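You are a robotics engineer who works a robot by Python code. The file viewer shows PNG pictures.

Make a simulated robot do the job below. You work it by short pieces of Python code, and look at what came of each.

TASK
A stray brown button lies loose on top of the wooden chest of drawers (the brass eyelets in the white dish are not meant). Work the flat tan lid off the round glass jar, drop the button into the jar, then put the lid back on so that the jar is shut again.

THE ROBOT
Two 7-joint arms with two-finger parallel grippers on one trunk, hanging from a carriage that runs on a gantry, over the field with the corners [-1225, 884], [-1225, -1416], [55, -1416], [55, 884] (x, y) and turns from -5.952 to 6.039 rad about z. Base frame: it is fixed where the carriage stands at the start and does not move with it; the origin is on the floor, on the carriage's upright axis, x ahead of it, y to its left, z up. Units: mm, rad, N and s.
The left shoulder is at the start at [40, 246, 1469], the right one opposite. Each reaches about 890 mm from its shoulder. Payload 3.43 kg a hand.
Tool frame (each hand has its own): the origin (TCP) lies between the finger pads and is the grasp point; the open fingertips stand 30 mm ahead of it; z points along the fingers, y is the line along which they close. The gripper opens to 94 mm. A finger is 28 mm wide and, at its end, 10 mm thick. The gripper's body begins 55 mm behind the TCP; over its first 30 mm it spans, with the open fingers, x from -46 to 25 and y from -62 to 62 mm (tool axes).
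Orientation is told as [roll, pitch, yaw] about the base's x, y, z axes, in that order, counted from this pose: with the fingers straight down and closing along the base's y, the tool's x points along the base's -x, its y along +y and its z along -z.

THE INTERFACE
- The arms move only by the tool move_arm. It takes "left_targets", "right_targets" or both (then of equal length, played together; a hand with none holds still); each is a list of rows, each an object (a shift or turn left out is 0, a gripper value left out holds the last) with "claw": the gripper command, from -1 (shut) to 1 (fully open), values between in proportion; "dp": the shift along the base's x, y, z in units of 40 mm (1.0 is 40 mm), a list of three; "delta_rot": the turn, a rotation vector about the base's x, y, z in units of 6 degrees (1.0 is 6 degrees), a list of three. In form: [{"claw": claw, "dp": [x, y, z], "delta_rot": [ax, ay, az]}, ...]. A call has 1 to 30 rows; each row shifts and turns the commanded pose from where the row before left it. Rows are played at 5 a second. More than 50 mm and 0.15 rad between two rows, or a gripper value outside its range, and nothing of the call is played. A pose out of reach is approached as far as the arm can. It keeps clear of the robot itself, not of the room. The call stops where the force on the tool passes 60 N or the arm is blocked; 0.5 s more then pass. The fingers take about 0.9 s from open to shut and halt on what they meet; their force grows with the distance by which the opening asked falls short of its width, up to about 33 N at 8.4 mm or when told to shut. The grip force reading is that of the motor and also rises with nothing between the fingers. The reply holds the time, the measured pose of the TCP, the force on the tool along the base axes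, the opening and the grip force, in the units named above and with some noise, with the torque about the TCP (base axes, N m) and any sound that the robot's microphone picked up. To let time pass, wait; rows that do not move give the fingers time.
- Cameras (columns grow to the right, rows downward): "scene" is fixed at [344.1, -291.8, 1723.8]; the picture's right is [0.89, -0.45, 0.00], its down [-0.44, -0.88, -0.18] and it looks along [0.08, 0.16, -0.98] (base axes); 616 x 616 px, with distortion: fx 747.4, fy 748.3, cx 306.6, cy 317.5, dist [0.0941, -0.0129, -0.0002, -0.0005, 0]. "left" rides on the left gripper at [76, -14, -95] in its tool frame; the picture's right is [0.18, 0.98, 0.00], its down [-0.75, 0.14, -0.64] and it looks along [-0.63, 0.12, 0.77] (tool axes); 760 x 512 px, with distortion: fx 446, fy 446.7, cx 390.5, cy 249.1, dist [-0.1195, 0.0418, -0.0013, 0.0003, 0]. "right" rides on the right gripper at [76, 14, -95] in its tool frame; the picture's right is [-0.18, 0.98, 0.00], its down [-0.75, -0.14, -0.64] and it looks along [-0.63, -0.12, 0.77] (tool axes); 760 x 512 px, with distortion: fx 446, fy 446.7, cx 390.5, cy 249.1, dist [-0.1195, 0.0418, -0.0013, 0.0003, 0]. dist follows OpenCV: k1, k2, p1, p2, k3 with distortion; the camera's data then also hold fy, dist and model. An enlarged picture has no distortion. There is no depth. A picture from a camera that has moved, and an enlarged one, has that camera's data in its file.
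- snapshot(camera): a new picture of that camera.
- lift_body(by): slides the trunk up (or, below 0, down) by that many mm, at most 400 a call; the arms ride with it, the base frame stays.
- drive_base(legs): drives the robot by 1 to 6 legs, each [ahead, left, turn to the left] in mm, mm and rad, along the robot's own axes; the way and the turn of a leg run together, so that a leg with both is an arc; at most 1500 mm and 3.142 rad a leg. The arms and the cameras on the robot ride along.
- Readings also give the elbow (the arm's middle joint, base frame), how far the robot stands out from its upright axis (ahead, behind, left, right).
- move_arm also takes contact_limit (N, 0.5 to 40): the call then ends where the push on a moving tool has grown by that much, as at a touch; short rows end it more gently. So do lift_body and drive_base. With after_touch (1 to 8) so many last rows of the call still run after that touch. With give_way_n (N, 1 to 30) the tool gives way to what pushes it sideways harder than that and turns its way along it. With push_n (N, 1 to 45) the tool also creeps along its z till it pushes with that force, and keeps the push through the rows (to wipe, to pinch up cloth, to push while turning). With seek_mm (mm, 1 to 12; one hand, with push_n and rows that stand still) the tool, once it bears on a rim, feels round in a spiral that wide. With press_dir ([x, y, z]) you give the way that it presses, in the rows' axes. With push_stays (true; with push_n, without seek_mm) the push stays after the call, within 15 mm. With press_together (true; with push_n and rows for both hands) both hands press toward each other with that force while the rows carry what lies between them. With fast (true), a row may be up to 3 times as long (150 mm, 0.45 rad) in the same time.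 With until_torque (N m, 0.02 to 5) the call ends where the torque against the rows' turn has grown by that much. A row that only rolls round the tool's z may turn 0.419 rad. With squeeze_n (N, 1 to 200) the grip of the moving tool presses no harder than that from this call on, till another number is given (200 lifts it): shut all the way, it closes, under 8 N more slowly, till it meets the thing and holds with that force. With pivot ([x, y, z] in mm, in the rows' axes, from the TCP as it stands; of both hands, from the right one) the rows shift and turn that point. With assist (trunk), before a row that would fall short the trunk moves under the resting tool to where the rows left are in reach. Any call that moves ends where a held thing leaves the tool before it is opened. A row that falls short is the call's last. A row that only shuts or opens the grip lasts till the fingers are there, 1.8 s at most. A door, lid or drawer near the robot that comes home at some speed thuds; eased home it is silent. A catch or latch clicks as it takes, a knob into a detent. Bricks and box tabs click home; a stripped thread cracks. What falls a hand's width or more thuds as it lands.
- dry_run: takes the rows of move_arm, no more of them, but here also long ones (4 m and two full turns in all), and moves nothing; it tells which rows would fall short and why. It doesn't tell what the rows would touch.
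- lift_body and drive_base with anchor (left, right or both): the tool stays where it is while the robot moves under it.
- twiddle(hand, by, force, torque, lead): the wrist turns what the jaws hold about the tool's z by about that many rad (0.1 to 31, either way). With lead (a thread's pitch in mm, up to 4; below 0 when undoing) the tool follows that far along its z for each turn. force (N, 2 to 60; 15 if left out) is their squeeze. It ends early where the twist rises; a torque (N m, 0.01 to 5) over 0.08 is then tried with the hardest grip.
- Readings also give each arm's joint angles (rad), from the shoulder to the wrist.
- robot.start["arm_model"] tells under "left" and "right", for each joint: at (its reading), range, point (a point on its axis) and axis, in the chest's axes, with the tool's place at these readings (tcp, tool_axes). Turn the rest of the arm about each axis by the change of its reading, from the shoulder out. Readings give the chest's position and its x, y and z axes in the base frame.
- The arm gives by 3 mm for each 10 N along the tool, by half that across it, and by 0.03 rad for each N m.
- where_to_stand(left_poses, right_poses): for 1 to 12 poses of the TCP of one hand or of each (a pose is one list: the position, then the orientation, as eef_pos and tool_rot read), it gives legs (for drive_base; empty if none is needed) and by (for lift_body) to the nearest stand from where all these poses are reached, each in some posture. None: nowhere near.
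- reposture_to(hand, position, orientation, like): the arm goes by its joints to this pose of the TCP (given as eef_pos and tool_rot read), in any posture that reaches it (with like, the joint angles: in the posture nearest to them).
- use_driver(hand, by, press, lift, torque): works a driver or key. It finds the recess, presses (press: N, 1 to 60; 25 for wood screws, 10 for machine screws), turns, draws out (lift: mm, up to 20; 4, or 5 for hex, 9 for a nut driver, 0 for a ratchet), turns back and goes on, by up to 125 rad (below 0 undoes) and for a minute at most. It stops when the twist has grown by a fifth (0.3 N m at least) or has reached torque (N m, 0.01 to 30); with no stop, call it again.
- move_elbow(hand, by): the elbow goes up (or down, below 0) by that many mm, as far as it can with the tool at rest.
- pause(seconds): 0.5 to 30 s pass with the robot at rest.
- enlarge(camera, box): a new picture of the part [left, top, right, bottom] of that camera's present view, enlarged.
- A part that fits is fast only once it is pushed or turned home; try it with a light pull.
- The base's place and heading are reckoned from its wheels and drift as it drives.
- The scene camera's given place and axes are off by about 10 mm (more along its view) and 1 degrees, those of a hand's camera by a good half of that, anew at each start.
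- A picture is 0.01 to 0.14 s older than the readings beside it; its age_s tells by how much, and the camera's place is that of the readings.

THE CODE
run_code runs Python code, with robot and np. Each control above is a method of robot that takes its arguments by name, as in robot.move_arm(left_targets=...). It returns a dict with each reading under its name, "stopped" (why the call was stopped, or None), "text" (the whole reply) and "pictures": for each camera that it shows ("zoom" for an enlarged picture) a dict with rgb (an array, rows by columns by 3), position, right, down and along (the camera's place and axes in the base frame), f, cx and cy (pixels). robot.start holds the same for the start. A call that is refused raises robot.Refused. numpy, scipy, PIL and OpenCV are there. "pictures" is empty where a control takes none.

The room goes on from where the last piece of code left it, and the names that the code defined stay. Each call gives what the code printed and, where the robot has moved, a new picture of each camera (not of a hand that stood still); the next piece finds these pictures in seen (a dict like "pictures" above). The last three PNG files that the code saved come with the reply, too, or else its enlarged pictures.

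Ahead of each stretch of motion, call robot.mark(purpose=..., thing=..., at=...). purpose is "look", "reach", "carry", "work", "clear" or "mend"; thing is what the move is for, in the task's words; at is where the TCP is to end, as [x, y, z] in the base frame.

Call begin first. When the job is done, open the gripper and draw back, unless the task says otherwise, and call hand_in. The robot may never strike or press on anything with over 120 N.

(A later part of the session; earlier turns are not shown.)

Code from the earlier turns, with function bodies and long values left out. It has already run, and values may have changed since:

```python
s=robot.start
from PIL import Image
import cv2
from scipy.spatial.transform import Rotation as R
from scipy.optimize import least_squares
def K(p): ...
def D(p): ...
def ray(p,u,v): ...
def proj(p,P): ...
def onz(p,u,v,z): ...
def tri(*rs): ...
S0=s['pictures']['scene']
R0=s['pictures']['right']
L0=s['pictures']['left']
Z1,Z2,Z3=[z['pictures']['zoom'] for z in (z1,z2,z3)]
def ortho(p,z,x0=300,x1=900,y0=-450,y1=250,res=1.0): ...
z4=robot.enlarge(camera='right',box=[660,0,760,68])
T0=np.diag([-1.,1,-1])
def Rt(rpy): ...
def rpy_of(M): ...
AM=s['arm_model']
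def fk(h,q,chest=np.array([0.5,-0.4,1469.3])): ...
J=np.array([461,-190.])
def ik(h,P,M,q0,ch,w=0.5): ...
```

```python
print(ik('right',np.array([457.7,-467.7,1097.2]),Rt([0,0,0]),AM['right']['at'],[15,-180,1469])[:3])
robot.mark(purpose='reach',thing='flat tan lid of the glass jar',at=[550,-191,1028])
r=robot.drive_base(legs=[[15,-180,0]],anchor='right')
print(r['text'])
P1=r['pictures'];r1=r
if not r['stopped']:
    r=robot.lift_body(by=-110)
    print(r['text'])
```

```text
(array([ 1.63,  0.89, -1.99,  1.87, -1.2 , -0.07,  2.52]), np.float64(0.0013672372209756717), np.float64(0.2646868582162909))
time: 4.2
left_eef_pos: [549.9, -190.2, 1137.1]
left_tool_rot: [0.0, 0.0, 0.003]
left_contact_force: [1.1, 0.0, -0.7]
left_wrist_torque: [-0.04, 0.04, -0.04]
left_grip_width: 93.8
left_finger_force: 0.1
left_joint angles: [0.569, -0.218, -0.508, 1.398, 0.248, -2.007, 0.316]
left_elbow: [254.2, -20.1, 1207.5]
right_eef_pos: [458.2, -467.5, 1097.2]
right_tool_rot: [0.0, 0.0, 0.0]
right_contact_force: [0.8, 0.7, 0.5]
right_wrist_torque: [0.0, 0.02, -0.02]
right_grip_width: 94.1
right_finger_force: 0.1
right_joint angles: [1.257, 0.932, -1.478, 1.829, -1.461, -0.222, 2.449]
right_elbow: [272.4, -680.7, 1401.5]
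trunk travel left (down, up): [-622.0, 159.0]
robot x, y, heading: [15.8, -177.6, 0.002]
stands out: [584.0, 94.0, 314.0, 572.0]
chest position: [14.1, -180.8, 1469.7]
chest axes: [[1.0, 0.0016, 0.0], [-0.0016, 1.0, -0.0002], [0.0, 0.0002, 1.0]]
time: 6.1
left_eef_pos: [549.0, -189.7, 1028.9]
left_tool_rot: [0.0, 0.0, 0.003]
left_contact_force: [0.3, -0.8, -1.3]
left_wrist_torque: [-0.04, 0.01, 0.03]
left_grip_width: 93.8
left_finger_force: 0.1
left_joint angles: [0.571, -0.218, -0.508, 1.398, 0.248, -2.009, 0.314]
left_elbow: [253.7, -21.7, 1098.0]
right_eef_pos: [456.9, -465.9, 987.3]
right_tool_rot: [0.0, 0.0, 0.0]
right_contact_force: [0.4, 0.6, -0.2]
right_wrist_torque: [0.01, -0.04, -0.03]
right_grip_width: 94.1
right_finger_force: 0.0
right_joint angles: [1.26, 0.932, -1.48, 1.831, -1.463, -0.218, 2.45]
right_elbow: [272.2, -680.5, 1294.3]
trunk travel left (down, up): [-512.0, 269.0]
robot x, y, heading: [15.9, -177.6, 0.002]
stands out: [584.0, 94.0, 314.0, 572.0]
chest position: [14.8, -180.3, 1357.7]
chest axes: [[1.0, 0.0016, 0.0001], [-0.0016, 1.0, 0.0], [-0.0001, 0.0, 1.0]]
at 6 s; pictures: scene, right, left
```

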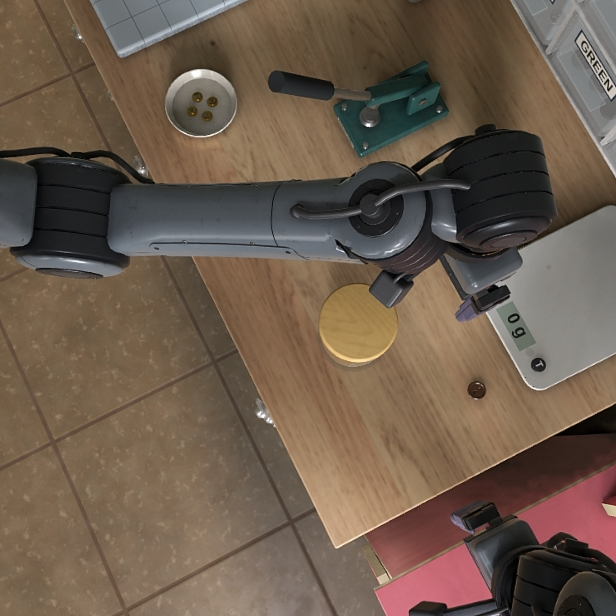

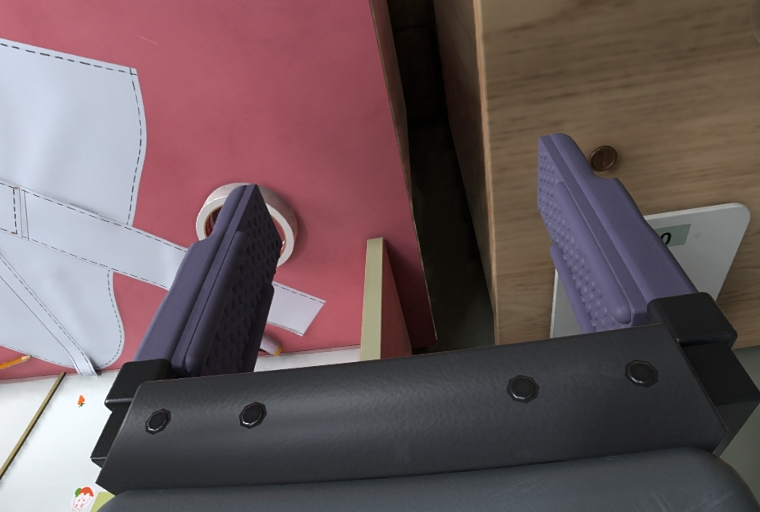

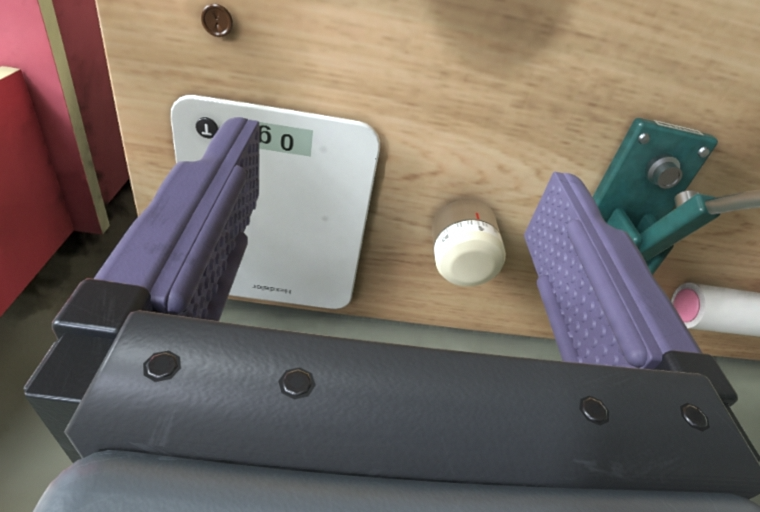

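```python
L1,R1,S1=seen['left'],seen['right'],seen['scene'];rr1=r
from scipy.spatial.transform import Slerp
from scipy.interpolate import PchipInterpolator
def pose(h): return np.array(r[h+'_eef_pos'],float),Rt(r[h+'_tool_rot'])
def rows_from(Ps,Ms,claws=None):
    out=[]
    for i in range(1,len(Ps)):
        d={'dp':((Ps[i]-Ps[i-1])/40).tolist(),'delta_rot':(R.from_matrix(Ms[i]@Ms[i-1].T).as_rotvec()/np.radians(6)).tolist()}
        if claws is not None and claws[i] is not None: d['claw']=float(claws[i])
        out.append(d)
    return out
def path(h,P,rpy=None,n=10,ctrl=[],claw=None,rot=(0,1),clawt=(0,1)):
    p0,m0=pose(h);m1=m0 if rpy is None else Rt(rpy)
    t=np.linspace(0,1,n+1);e=t*t*(3-2*t)
    C=[p0]+[np.array(c,float) for c in ctrl]+[np.array(P,float)]
    from math import comb
    k=len(C)-1
    Ps=[sum(comb(k,j)*u**j*(1-u)**(k-j)*C[j] for j in range(k+1)) for u in e]
    tr=np.clip((t-rot[0])/(rot[1]-rot[0]),0,1);tr=tr*tr*(3-2*tr)
    Ms=Slerp([0,1],R.from_matrix([m0,m1]))(tr).as_matrix()
    cl=None
    if claw is not None:
        cl=claw[0]+(claw[1]-claw[0])*np.clip((t-clawt[0])/(clawt[1]-clawt[0]),0,1)
    return rows_from(Ps,Ms,cl)
SIDE=[0,-np.radians(75),np.pi/2];LID=[0,0,-np.pi/2]
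lt=path('left',[461,-190,980],LID,22);rt=path('right',[461,-335,868],SIDE,22)
d=robot.dry_run(left_targets=lt,right_targets=rt);print(d['text'],d.keys())
```

```text
left hand would fall short: row 4, 5, 6, 7, 8, 9, 10, 11, 12, 13, 14, 15, 16, 17, 18, 19 (row 4: the arm would meet the robot's body; short by 4.0 mm and 0.052 rad; another posture of the arm reaches the last pose; with assist the robot looks for a place from which the rows are in reach) dict_keys(['stopped', 'text', 'left hand would fall short', 'pictures'])
at 6 s; pictures: scene
```

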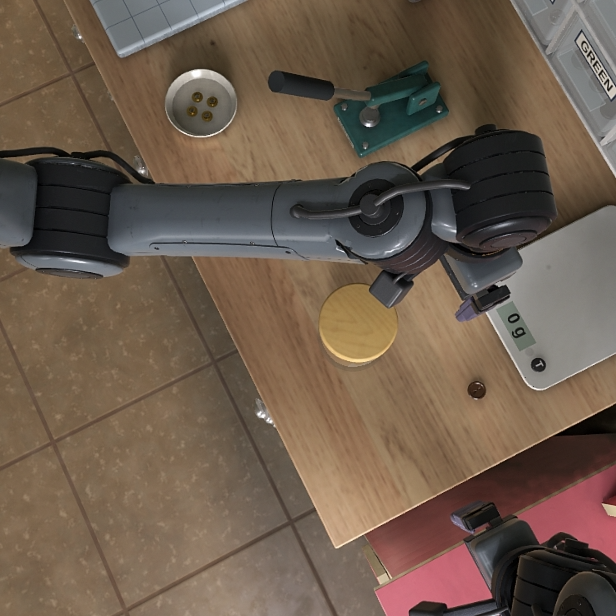

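```python
for yaw in (0,30,45,90,-90):
    for z in (980,955):
        lt=path('left',[461,-190,z],[0,0,np.radians(yaw)],20,ctrl=[[520,-190,z+5]])
        lt+= [{'dp':[0,0,-(z-900)/5/40]}]*5
        print(yaw,z,robot.dry_run(left_targets=lt)['text'])
```

```text
0 980 every row is in reach
0 955 every row is in reach
30 980 every row is in reach
30 955 every row is in reach
45 980 every row is in reach
45 955 every row is in reach
90 980 every row is in reach
90 955 every row is in reach
-90 980 left hand would fall short: row 3, 4, 5, 6, 7, 8, 9, 10, 11, 12, 13, 14, 15, 16, 17, 18 (row 3: the arm would meet the robot's body; short by 3.0 mm and 0.052 rad; another posture of the arm reaches the last pose; with assist the robot looks for a place from which the rows are in reach)
-90 955 left hand would fall short: row 3, 4, 5, 6, 7, 8, 9, 10, 11, 12, 13, 14, 15, 16, 17, 18 (row 3: the arm would meet the robot's body; short by 4.0 mm and 0.035 rad; another posture of the arm reaches the last pose; with assist the robot looks for a place from which the rows are in reach)
at 6 s; pictures: scene
```

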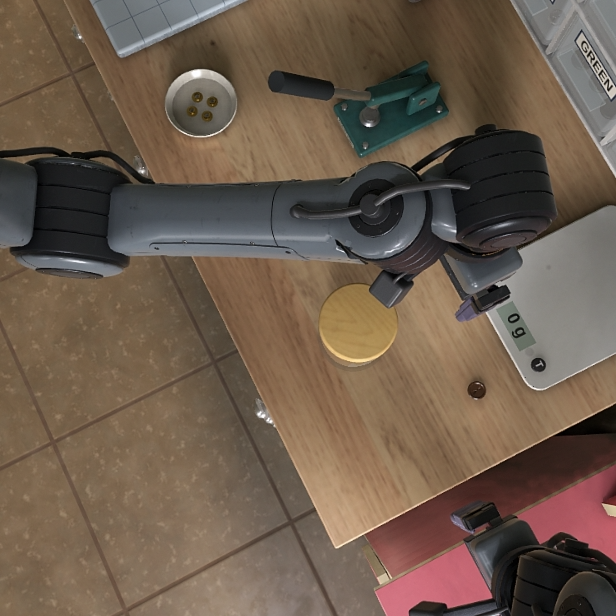

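```python
ya=np.radians(65);A=np.array([np.cos(ya),np.sin(ya),0])
SIDE=[0,-np.radians(78),ya];LID=[0,0,np.radians(20)]
pr=np.r_[J,862]-135*A
lt=path('left',[461,-190,975],LID,20,ctrl=[[500,-190,990]]);rt=path('right',pr,SIDE,20,ctrl=[pr-80*A+[30,0,30]])
d=robot.dry_run(left_targets=lt,right_targets=rt);print(d['text'])
if 'every row' in d['text']:
    robot.mark(purpose='reach',thing='round glass jar and its tan lid',at=pr.tolist())
    r=robot.move_arm(left_targets=lt,right_targets=rt);print(r['text'])
```

```text
every row is in reach
time: 10.6
left_eef_pos: [461.8, -189.7, 974.6]
left_tool_rot: [0.003, -0.002, 0.349]
left_contact_force: [0.2, 0.0, 0.4]
left_wrist_torque: [-0.02, 0.01, 0.04]
left_grip_width: 93.8
left_finger_force: 0.1
left_joint angles: [0.356, -0.084, -0.714, 1.642, 0.41, -2.002, 0.672]
left_elbow: [193.4, 16.4, 1052.4]
right_eef_pos: [405.0, -313.0, 862.1]
right_tool_rot: [-0.009, -1.361, 1.146]
right_contact_force: [-0.8, 0.1, -0.4]
right_wrist_torque: [0.0, 0.01, 0.01]
right_grip_width: 94.1
right_finger_force: 0.1
right_joint angles: [0.581, 0.916, -1.712, 1.58, 0.401, 0.468, 0.794]
right_elbow: [176.9, -675.2, 1161.2]
left joints allow a turn about the tool's z of: [0.349, -2.443]
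right joints allow a turn about the tool's z of: [3.142, -4.189]
trunk travel left (down, up): [-512.0, 269.0]
robot x, y, heading: [15.8, -177.6, 0.002]
stands out: [496.0, 94.0, 311.0, 570.0]
chest position: [14.7, -180.2, 1358.2]
chest axes: [[1.0, 0.0016, 0.0], [-0.0016, 1.0, 0.0], [0.0, 0.0, 1.0]]
at 11 s; pictures: scene, right, left
```

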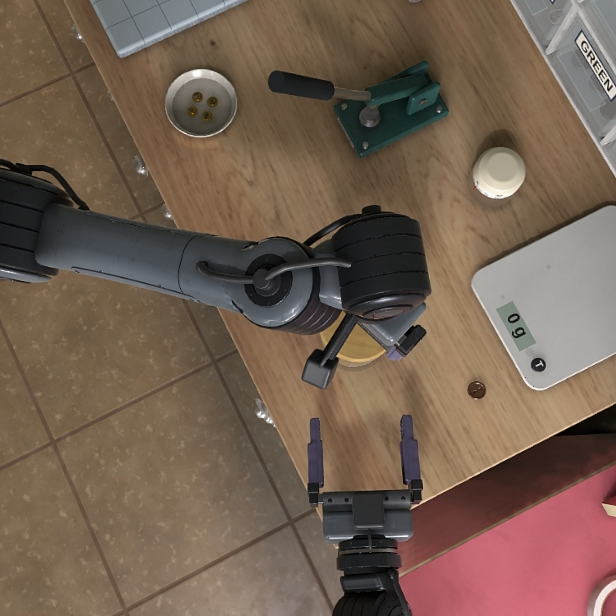

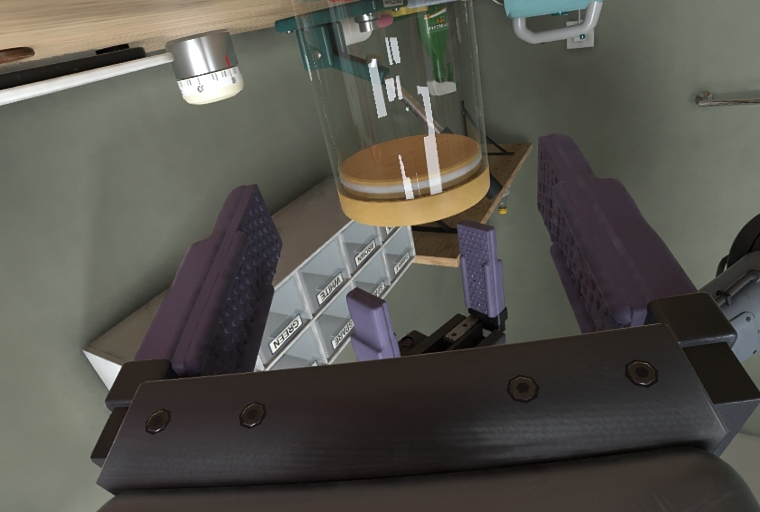

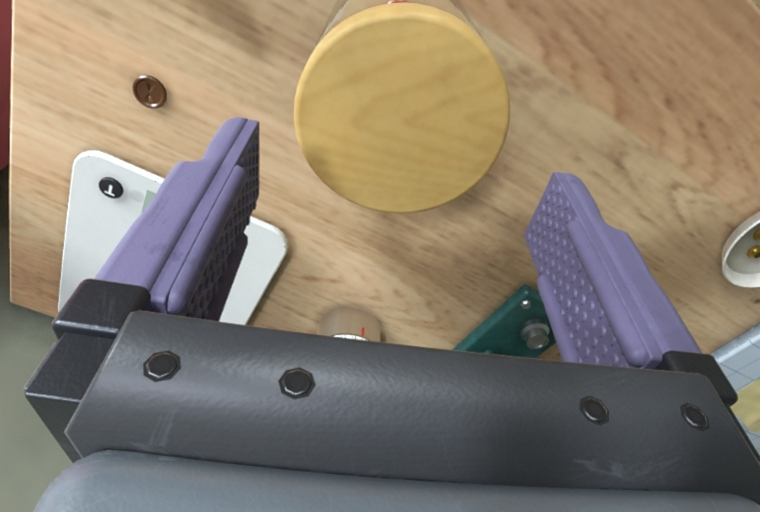

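```python
L2,R2,S2=seen['left'],seen['right'],seen['scene'];rr2=r
print(P1.keys())
ZR2=robot.enlarge(camera='right',box=[300,110,520,258])['pictures']['zoom']
ZL2=robot.enlarge(camera='left',box=[220,0,590,250])['pictures']['zoom']
Image.fromarray(ZR2['rgb']).resize((1520,1024),Image.LANCZOS).save('a.png')
Image.fromarray(ZL2['rgb']).resize((1520,1024),Image.LANCZOS).save('b.png')
print(ZR2['rgb'].shape,ZL2['rgb'].shape)
Image.fromarray(np.hstack([ortho(p,768) for p in (L1,L2,R1)])).save('o.png')
print('button',tri(ray(L1,217,20),ray(L2,150,91)),tri(ray(Z3,127,345),ray(R1,604,158)),tri(ray(L1,217,20),ray(L2,150,91),ray(Z3,127,345),ray(R1,604,158)))
```

```text
dict_keys([])
(511, 760, 3) (511, 760, 3)
button (array([ 569.3, -315.2,  775.7]), [np.float64(0.2), np.float64(0.2)]) (array([ 570.3, -319.5,  782.4]), [np.float64(0.1), np.float64(0.1)]) (array([ 572.2, -316.3,  774.4]), [np.float64(2.5), np.float64(2.0), np.float64(1.9), np.float64(2.6)])
at 11 s; pictures: a.png, b.png, o.png
```

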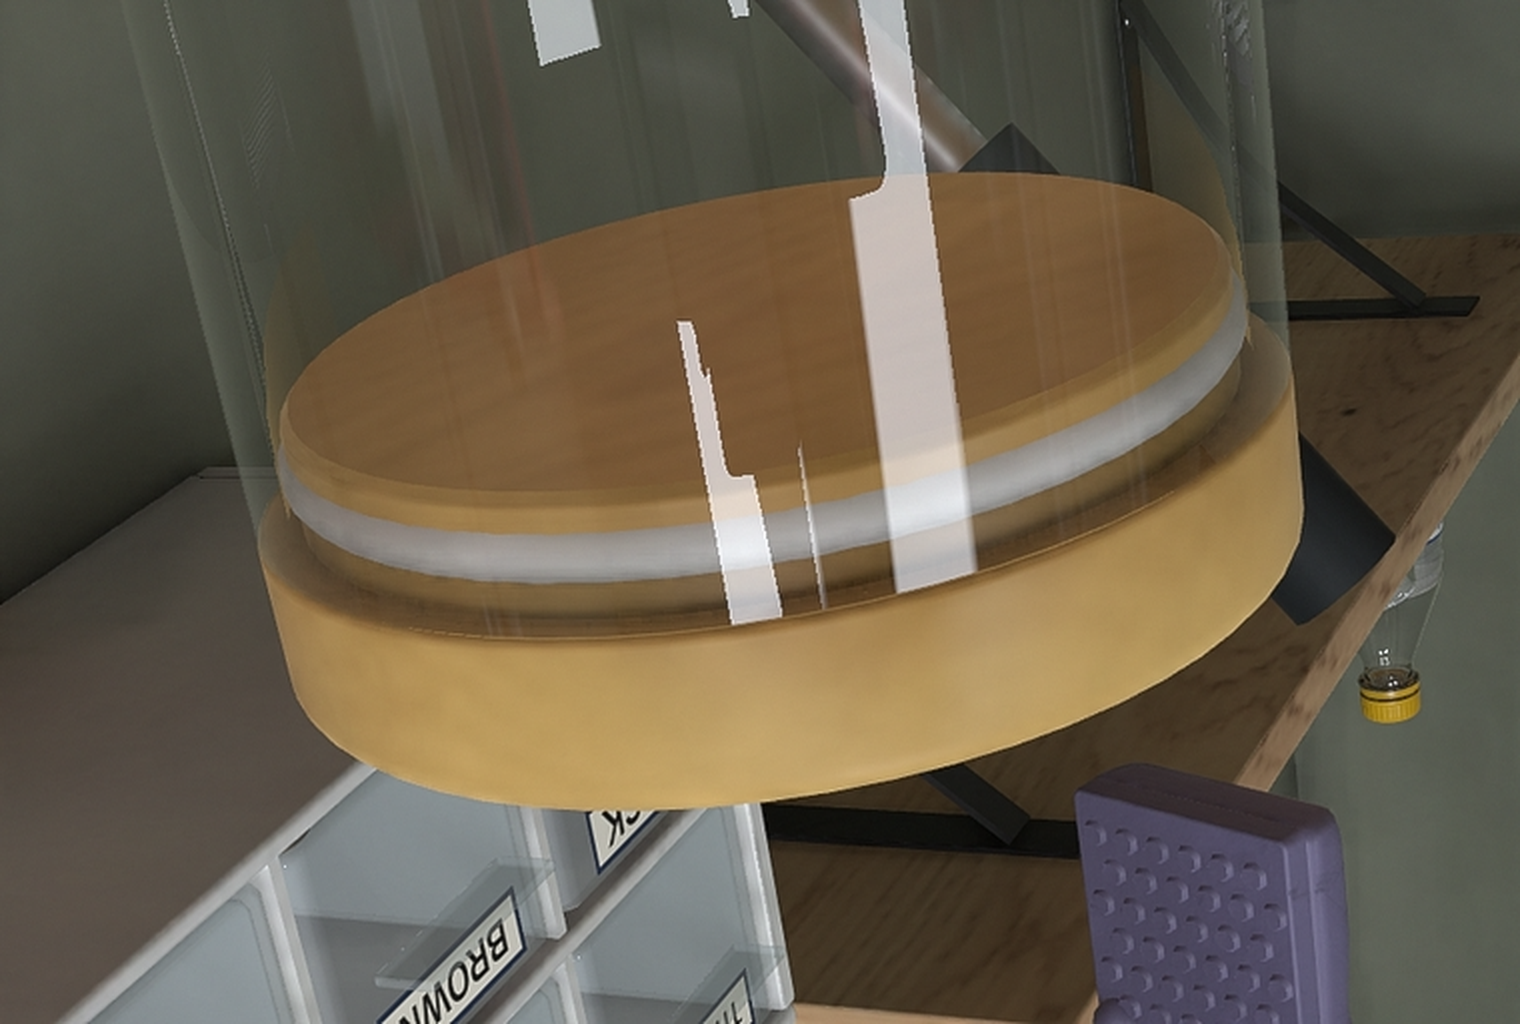

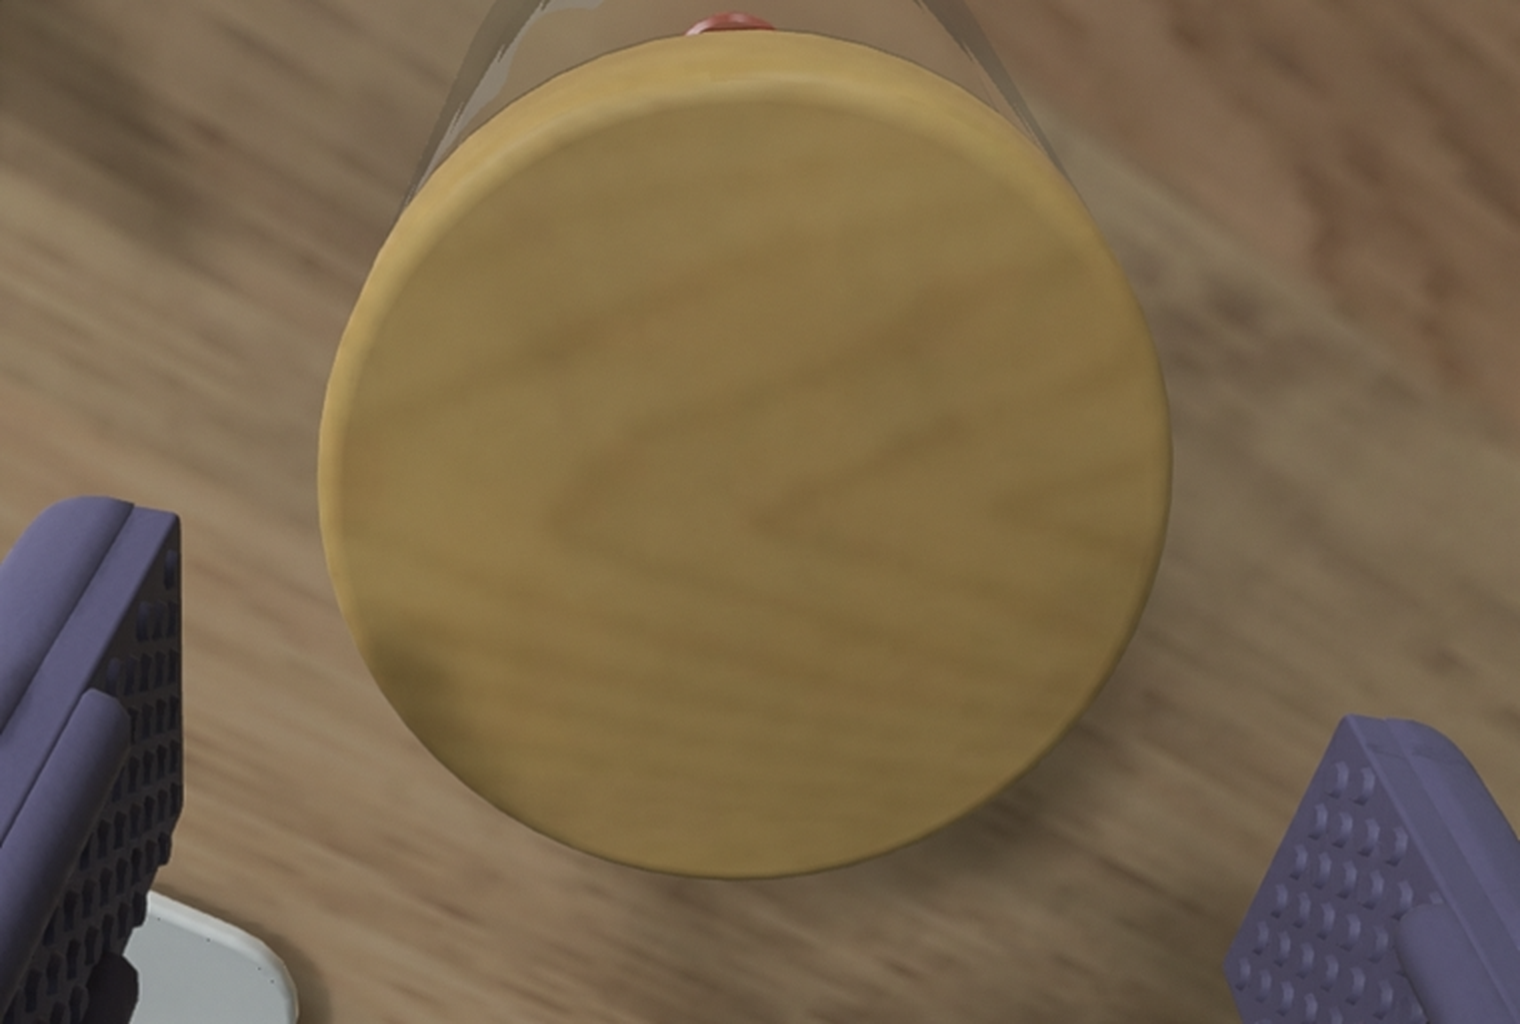

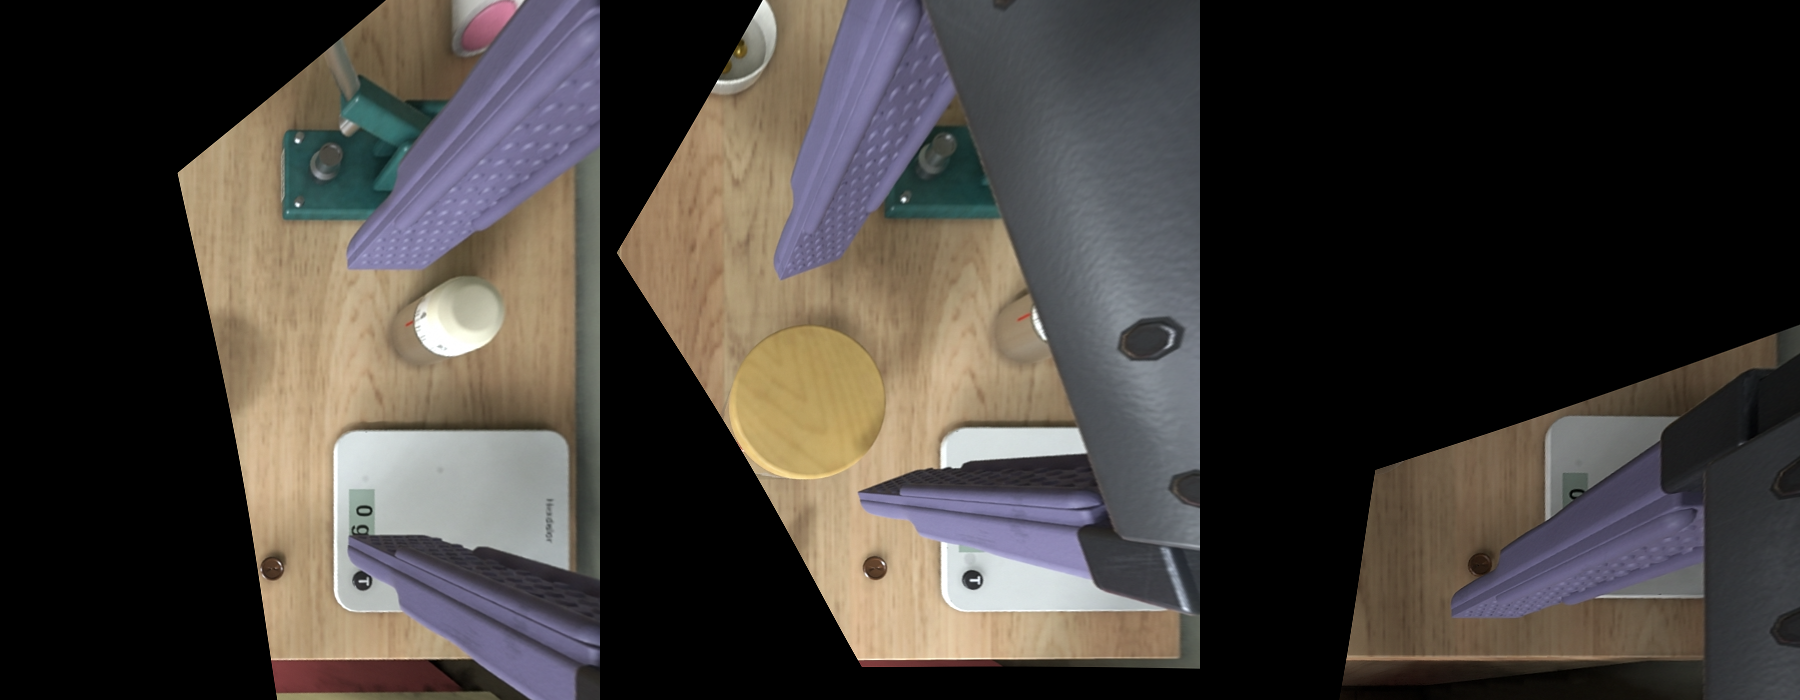

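```python
from scipy import ndimage as ndi
def woodmask(im):
    h=cv2.cvtColor(cv2.GaussianBlur(im,(0,0),1.5),cv2.COLOR_RGB2HSV)
    return (h[...,0]>=8)&(h[...,0]<=22)&(h[...,1]>45)&(h[...,1]<140)&(h[...,2]>50)
def hp(im):
    g=np.log(im.astype('f4').mean(2)+5);return cv2.GaussianBlur(g,(0,0),1.0)-cv2.GaussianBlur(g,(0,0),5)
def matches(pa,pb,z=770,W=16,Sx=12):
    a,b=ortho(pa,z),ortho(pb,z);ma,mb=woodmask(a),woodmask(b);ha,hb=hp(a),hp(b);out=[]
    for y in range(40,660,18):
        for x in range(40,560,18):
            if not mb[y-W-4:y+W+5,x-W-4:x+W+5].all() or not ma[y-W-6:y+W+7,x-W-6:x+W+7].all(): continue
            c=cv2.matchTemplate(ha[y-W-Sx:y+W+Sx+1,x-W-Sx:x+W+Sx+1],hb[y-W:y+W+1,x-W:x+W+1],cv2.TM_CCOEFF_NORMED)
            j,i=np.unravel_index(c.argmax(),c.shape)
            if c.max()<0.75 or min(i,j)==0 or max(i,j)==2*Sx: continue
            di=0.5*(c[j,i-1]-c[j,i+1])/(c[j,i-1]-2*c[j,i]+c[j,i+1]);dj=0.5*(c[j-1,i]-c[j+1,i])/(c[j-1,i]-2*c[j,i]+c[j+1,i])
            out.append(np.r_[proj(pa,[300+x+i+di-Sx,250-(y+j+dj-Sx),z])[0],proj(pb,[300.+x,250-y,z])[0]])
    return np.array(out)
views={'L0':(L0,'l',0),'L1':(L1,'l',1),'L2':(L2,'l',1),'R0':(R0,'r',0),'R1':(R1,'r',1)}
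MT={k:matches(S0,v[0]) for k,v in views.items()}
print({k:len(v) for k,v in MT.items()})
def corr(p,x):
    q=dict(p);M=np.array([p['right'],p['down'],p['along']]).T
    u,_,vt=np.linalg.svd(M);M=u@vt
    q['position']=p['position']+M@x[:3];M2=M@R.from_rotvec(x[3:6]/1000).as_matrix()
    q['right'],q['down'],q['along']=M2.T;return q
def rays(p,uv):
    xy=cv2.undistortPointsIter(np.array(uv,float).reshape(-1,1,2),K(p),D(p),None,None,(3,30,1e-9))[:,0]
    d=xy[:,:1]*p['right']+xy[:,1:]*p['down']+p['along'];return d/np.linalg.norm(d,axis=1)[:,None]
def onzs(p,uv,z):
    d=rays(p,uv);return p['position']+d*((z-p['position'][2])/d[:,2])[:,None]
h2=lambda a:(np.array(a,float)+.5)*[.5,511/1024]-.5
lidL_top=h2([(327,570),(375,680),(450,770),(560,843),(735,879),(900,847),(1020,774),(1120,656),(1165,535)])
lidL_bot=h2([(450,148),(540,84),(640,45),(800,33),(900,56),(1000,112)])
lidR_bot=h2([(290,587),(380,628),(520,643),(680,632),(820,610),(980,569),(1100,526),(1200,469),(1270,405)])
lidR_top=h2([(340,750),(450,793),(620,810),(800,798),(950,763),(1100,707),(1200,650),(1280,583)])
plugR=h2([(340,349),(450,276),(600,222),(780,184),(1000,172),(1130,187),(1200,220)])
lidS=np.array([(118,200),(190,124),(300,91),(400,118),(470,184),(503,295)],float)
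def toolpt(rr,h,p): return np.array(rr[h+'_eef_pos'])+np.atleast_2d(p)@Rt(rr[h+'_tool_rot']).T
ZRa=robot.enlarge(camera='right',box=[190,170,330,264])['pictures']['zoom'];ZRb=robot.enlarge(camera='right',box=[480,125,620,219])['pictures']['zoom']
ZRc=robot.enlarge(camera='right',box=[330,210,520,338])['pictures']['zoom']
```

```text
{'L0': 116, 'L1': 122, 'L2': 125, 'R0': 72, 'R1': 36}
at 11 s; pictures: 030_zoom.png, 031_zoom.png, 032_zoom.png
```

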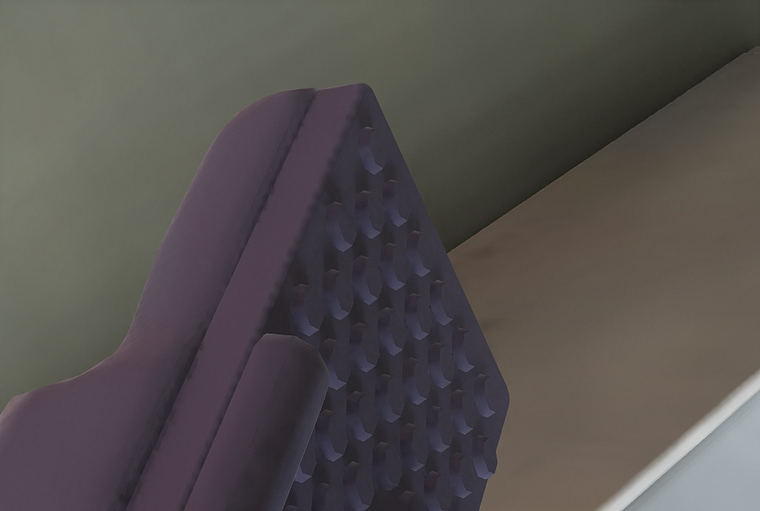

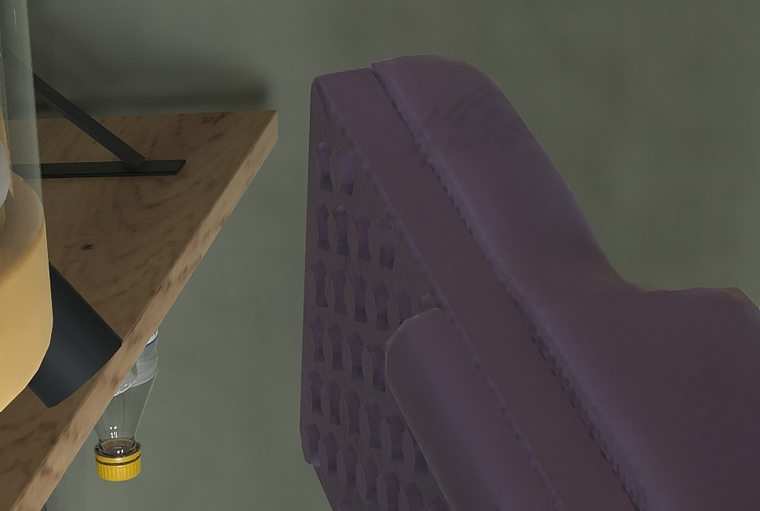

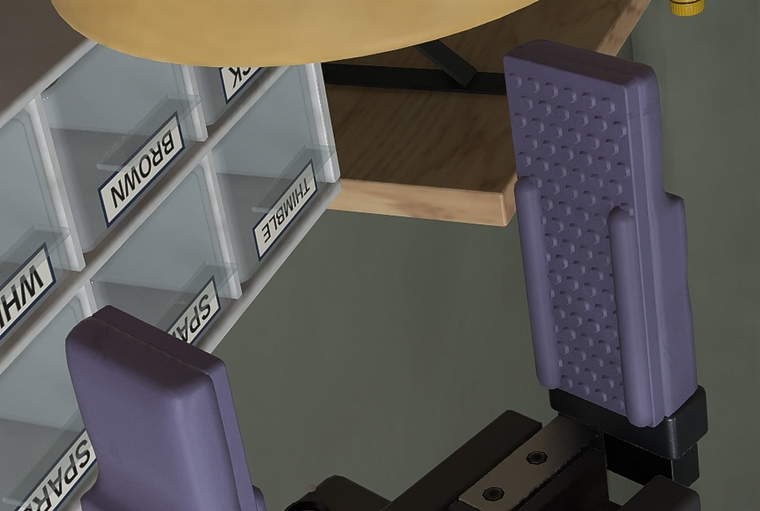

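```python
fing=[(ZL2,'l','left',h2([(179,512),(184,812),(1345,713),(1223,967)]),[(1,-1),(-1,-1),(1,1),(-1,1)]),
      (ZRa,'r','right',np.array([(368,82),(511,398)]),[(1,-1),(-1,-1)]),
      (ZRb,'r','right',np.array([(312,77),(301,455)]),[(1,1),(-1,1)]),
      (ZRc,'r','left',np.array([(502,54),(634,84),(108,304),(224,361)]),[(-1,1),(1,1),(-1,-1),(1,-1)])]
def unpack(x):
    return {'s':x[0:6],'l':x[6:12],'r':x[12:18]},x[18],x[19:21],x[21],x[22],x[23],x[24:27],x[27:29],x[29:31],x[31:].reshape(-1,6)
def res(x,verbose=False):
    c,zt,Jc,rad,zb,ztop,fg,drift,plug,ev=unpack(x);out={}
    sc=corr(S0,c['s'])
    for i,(k,(p,h,post)) in enumerate(views.items()):
        m=MT[k];a=onzs(sc,m[:,:2],zt);b=onzs(corr(p,c[h]+ev[i]),m[:,2:],zt)
        out[k]=((a-b)[:,:2]-(0 if post else drift)).ravel()/0.7
    cl=c['l']+ev[2];cr=c['r']+ev[5]
    def circ(p,uv,z,rd): return (np.linalg.norm(onzs(p,uv,z)[:,:2]-Jc,axis=1)-rd)
    out['lt']=circ(corr(ZL2,cl),lidL_top,ztop-1.3,rad)/.3
    out['lb']=circ(corr(ZL2,cl),lidL_bot,zb,rad)/.3
    out['rb']=circ(corr(ZR2,cr),lidR_bot,zb,rad)/.5
    out['rt']=circ(corr(ZR2,cr),lidR_top,ztop-.6,rad)/.5
    out['pl']=circ(corr(ZR2,cr),plugR,plug[0],plug[1])/.5
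    out['s']=circ(corr(Z1,c['s']),lidS,ztop-1.5,rad)/.3
    f=[]
    for p,h,hand,uv,sg in fing:
        P=toolpt(rr2,hand,[(a*fg[0],b*fg[1],fg[2]) for a,b in sg]);q=corr(p,c[h] if h==hand[0] else cr)
        f.append(np.cross(P-q['position'],rays(q,uv)).ravel()/.4)
    out['f']=np.concatenate(f)
    out['pr']=np.r_[c['s']/[7,7,12,12,12,12],c['l']/[4,4,5,7,7,7],c['r']/[4,4,5,7,7,7],(fg-[13,47.3,30])/[2,.5,.5],drift/3,(ev/[.5,.5,.5,1.5,1.5,1.5]).ravel()]
    if verbose: print({k:round(float(np.sqrt(np.mean(v**2))),2) for k,v in out.items()})
    return np.concatenate(list(out.values()))
x0=np.r_[np.zeros(18),770,461,-190,44,885,897,13,47,30,0,0,876,39,np.zeros(36)]
sol=least_squares(res,x0,loss='soft_l1');res(sol.x,True)
sd=np.sqrt(np.diag(np.linalg.inv(sol.jac.T@sol.jac)))
for n,a,b in zip('c zt J rad zb ztop fing drift plug ev'.split(),unpack(sol.x),unpack(sd)): print(n,a,'+-',b if n!='ev' else '')
for p,rr,h in((L2,rr2,'left'),(ZL2,rr2,'left'),(L1,rr1,'left'),(R2,rr2,'right'),(ZR2,rr2,'right'),(ZRa,rr2,'right'),(R1,rr1,'right')):
    print(h,(p['position']-rr[h+'_eef_pos'])@Rt(rr[h+'_tool_rot']),1000*p['along']@Rt(rr[h+'_tool_rot']))
```

```text
{'L0': 0.32, 'L1': 0.22, 'L2': 0.26, 'R0': 0.75, 'R1': 0.75, 'lt': 0.52, 'lb': 0.72, 'rb': 0.87, 'rt': 0.73, 'pl': 1.38, 's': 0.76, 'f': 0.69, 'pr': 0.67}
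c {'s': array([ 0.76, -3.44, -6.57, -1.93,  0.33,  0.44]), 'l': array([ -4.9 ,  -0.67,  -3.73, -10.3 ,  -2.08,   0.72]), 'r': array([ -3.13,  -4.73,  -9.88, -16.99,  -2.18,   2.03])} +- {'s': array([2.32, 2.16, 1.71, 2.31, 2.62, 1.75]), 'l': array([0.36, 0.53, 0.78, 1.97, 1.87, 1.58]), 'r': array([0.39, 0.6 , 1.01, 2.3 , 1.91, 1.7 ])}
zt 779.3051695178488 +- 0.9577748948231712
J [ 462.6  -189.23] +- [0.32 0.39]
rad 44.57493128039994 +- 0.15623668461051718
zb 884.1033704304135 +- 0.5691068480625243
ztop 899.0737270945503 +- 0.6081642341371059
fing [13.89 47.63 30.31] +- [0.18 0.24 0.57]
drift [0.51 0.47] +- [0.7 0.7]
plug [874.31  38.73] +- [0.63 0.97]
ev [[-0.22  0.05  0.07 -1.88 -0.85 -0.4 ]
 [ 0.18  0.38  0.19 -0.67  0.7  -0.02]
 [-0.15 -0.01 -0.05  1.46 -0.13  0.23]
 [ 0.18 -0.24  0.05  0.83  0.26 -0.33]
 [-0.17 -0.08 -0.15 -0.1   0.22 -0.22]
 [ 0.48  0.32  0.09 -1.2   0.05  1.35]] +- 
left [ 74.66 -13.56 -93.29] [-630.    120.12  767.33]
left [ 74.66 -13.56 -93.29] [-630.    120.12  767.33]
left [ 74.24 -13.88 -93.8 ] [-631.16  117.41  766.7 ]
right [ 75.58  14.67 -94.35] [-629.92 -118.77  767.49]
right [ 75.58  14.67 -94.35] [-629.92 -118.77  767.49]
right [ 75.58  14.67 -94.35] [-629.92 -118.77  767.49]
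right [ 74.6  14.5 -95.9] [-630.8 -118.7  766.8]
at 11 s; pictures: none, as the robot has not moved
```

```python
C=unpack(sol.x)[0];ZT=779.3;J=unpack(sol.x)[2].copy()
print(corr(R2,C['r'])['position'],R2['position'])
ZH=robot.enlarge(camera='scene',box=[280,300,380,400])['pictures']['zoom']
im=ZH['rgb'].copy();q=corr(ZH,C['s'])
for cam,col in((L2,(255,0,0)),(corr(L2,C['l']),(0,255,0))):
    pts=np.array([cam['position']+a*13*cam['right']+b*13*cam['down']-c*26*cam['along'] for a in(-1,1) for b in(-1,1) for c in(0,1)])
    uv=proj(q,pts).astype(int)
    for i in range(8):
        for k in (1,2,4):
            if i&k==0: cv2.line(im,tuple(uv[i].tolist()),tuple(uv[i|k].tolist()),col,1)
Image.fromarray(im).save('a.png')
Image.fromarray(robot.enlarge(camera='scene',box=[265,400,475,610])['pictures']['zoom']['rgb']).save('b.png')
```

```text
[ 344.77 -411.44  798.61] [ 346.4 -404.9  807.8]
at 11 s; pictures: a.png, b.png
```

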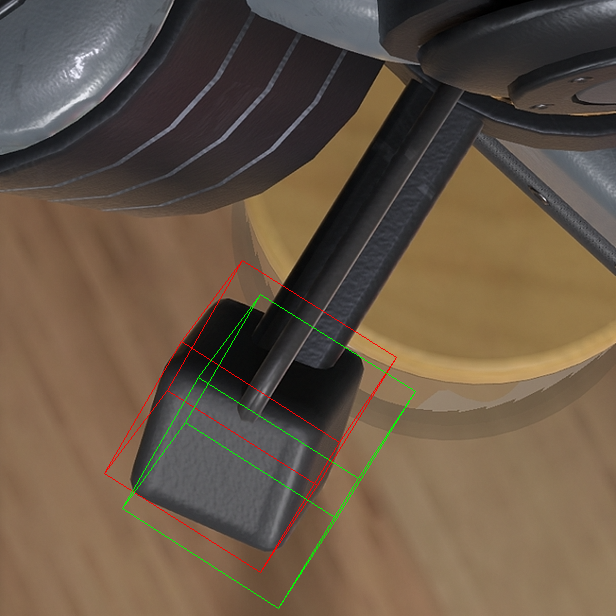

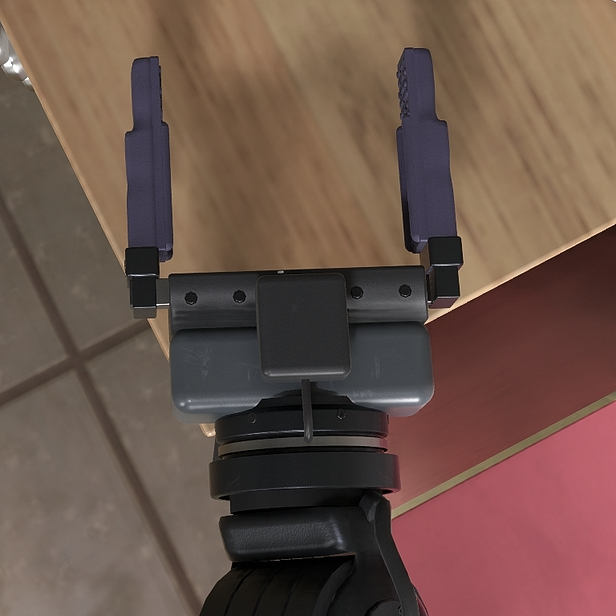

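```python
SIDE=[0,-np.radians(70),ya];LID=[0,0,np.radians(58)]
pr=np.r_[J,860]-42*A
lt=path('left',np.r_[J,938],LID,16);rt=path('right',pr,SIDE,16,rot=(0,0.3),ctrl=[np.r_[J,868]-125*A])
d=robot.dry_run(left_targets=lt,right_targets=rt);print(d['text'])
if 'every row' in d['text']:
    robot.mark(purpose='reach',thing='round glass jar and its tan lid',at=pr.tolist())
    r=robot.move_arm(left_targets=lt,right_targets=rt);print(r['text']);print(pr,SIDE,LID)
```

```text
every row is in reach
time: 14.3
left_eef_pos: [462.3, -188.8, 937.0]
left_tool_rot: [-0.003, 0.004, 1.008]
left_contact_force: [-0.1, 0.2, 0.7]
left_wrist_torque: [-0.02, 0.02, 0.0]
left_grip_width: 93.8
left_finger_force: 0.0
left_joint angles: [0.361, -0.065, -0.785, 1.552, 0.654, -1.922, 1.145]
left_elbow: [196.5, 20.8, 1053.4]
right_eef_pos: [443.8, -227.2, 861.6]
right_tool_rot: [0.004, -1.224, 1.129]
right_contact_force: [-0.4, 0.5, 0.2]
right_wrist_torque: [-0.03, -0.01, -0.01]
right_grip_width: 94.1
right_finger_force: 0.1
right_joint angles: [0.691, 0.745, -1.707, 1.578, 0.227, 0.194, 0.813]
right_elbow: [224.7, -635.0, 1146.5]
left joints allow a turn about the tool's z of: [1.222, -2.094]
right joints allow a turn about the tool's z of: [3.316, -4.189]
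trunk travel left (down, up): [-512.0, 269.0]
robot x, y, heading: [15.8, -177.6, 0.002]
stands out: [508.0, 94.0, 312.0, 528.0]
chest position: [16.5, -180.0, 1358.4]
chest axes: [[1.0, 0.0016, 0.0], [-0.0016, 1.0, 0.0], [0.0, 0.0, 1.0]]
[ 444.85 -227.3   860.  ] [0, np.float64(-1.2217304763960306), np.float64(1.1344640137963142)] [0, 0, np.float64(1.0122909661567112)]
at 14 s; pictures: scene, right, left
```

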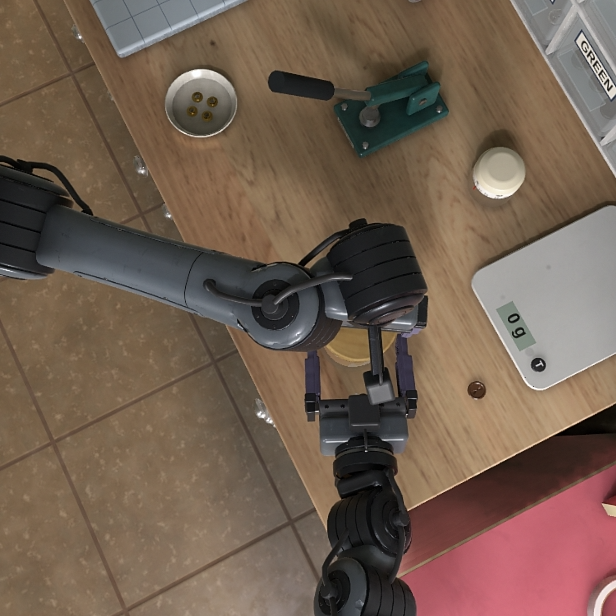

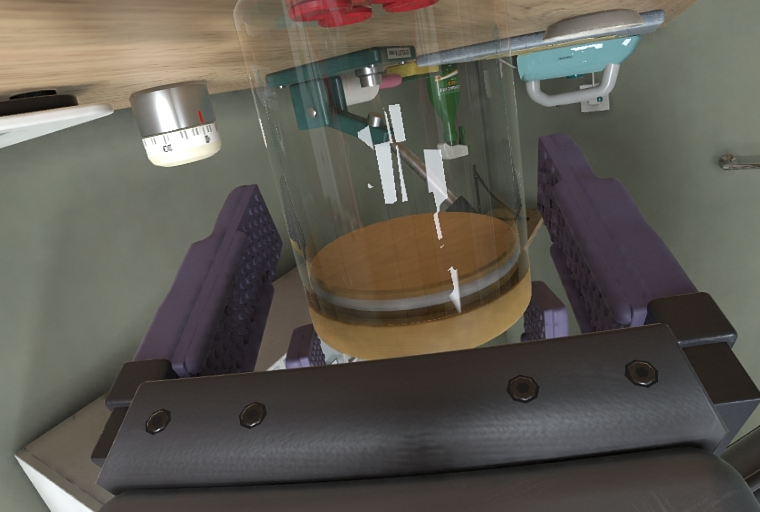

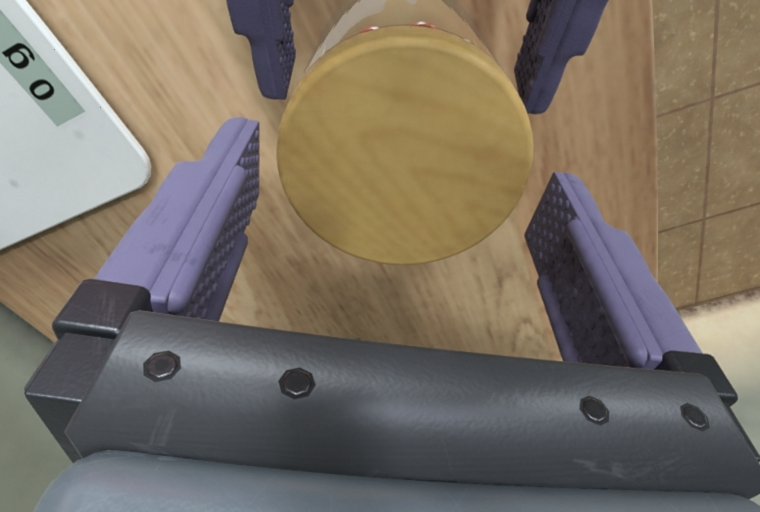

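```python
L3,R3,S3=seen['left'],seen['right'],seen['scene'];rr3=r
ZL3=robot.enlarge(camera='left',box=[190,0,620,290])['pictures']['zoom']
ZR3=robot.enlarge(camera='right',box=[190,100,620,390])['pictures']['zoom']
def circle(c,z,rd,n=120):
    a=np.linspace(0,2*np.pi,n,endpoint=False);return np.c_[c[0]+rd*np.cos(a),c[1]+rd*np.sin(a),np.full(n,z)]
def overlay(p,c,sets,name,sc=2):
    im=cv2.resize(p['rgb'],None,fx=sc,fy=sc,interpolation=cv2.INTER_CUBIC);q=corr(p,c)
    for P,col,rad in sets:
        for u in (proj(q,P)+.5)*sc-.5:
            if np.abs(u).max()<5000: cv2.circle(im,(int(round(u[0])),int(round(u[1]))),rad,col,-1)
    Image.fromarray(im).save(name)
tips=[(a*13.9,b*47.6,30.3) for a in(-1,1) for b in(-1,1)]
sets=[(circle(J,897.8,44.6),(255,0,0),1),(circle(J,884.1,44.6),(0,0,255),1),(circle(J,874.3,38.7),(0,255,255),1),(toolpt(r,'left',tips),(0,255,0),3),(toolpt(r,'right',tips),(255,255,0),3)]
overlay(ZL3,C['l'],sets,'a.png');overlay(ZR3,C['r'],sets,'b.png')
```

```text
at 14 s; pictures: a.png, b.png
```

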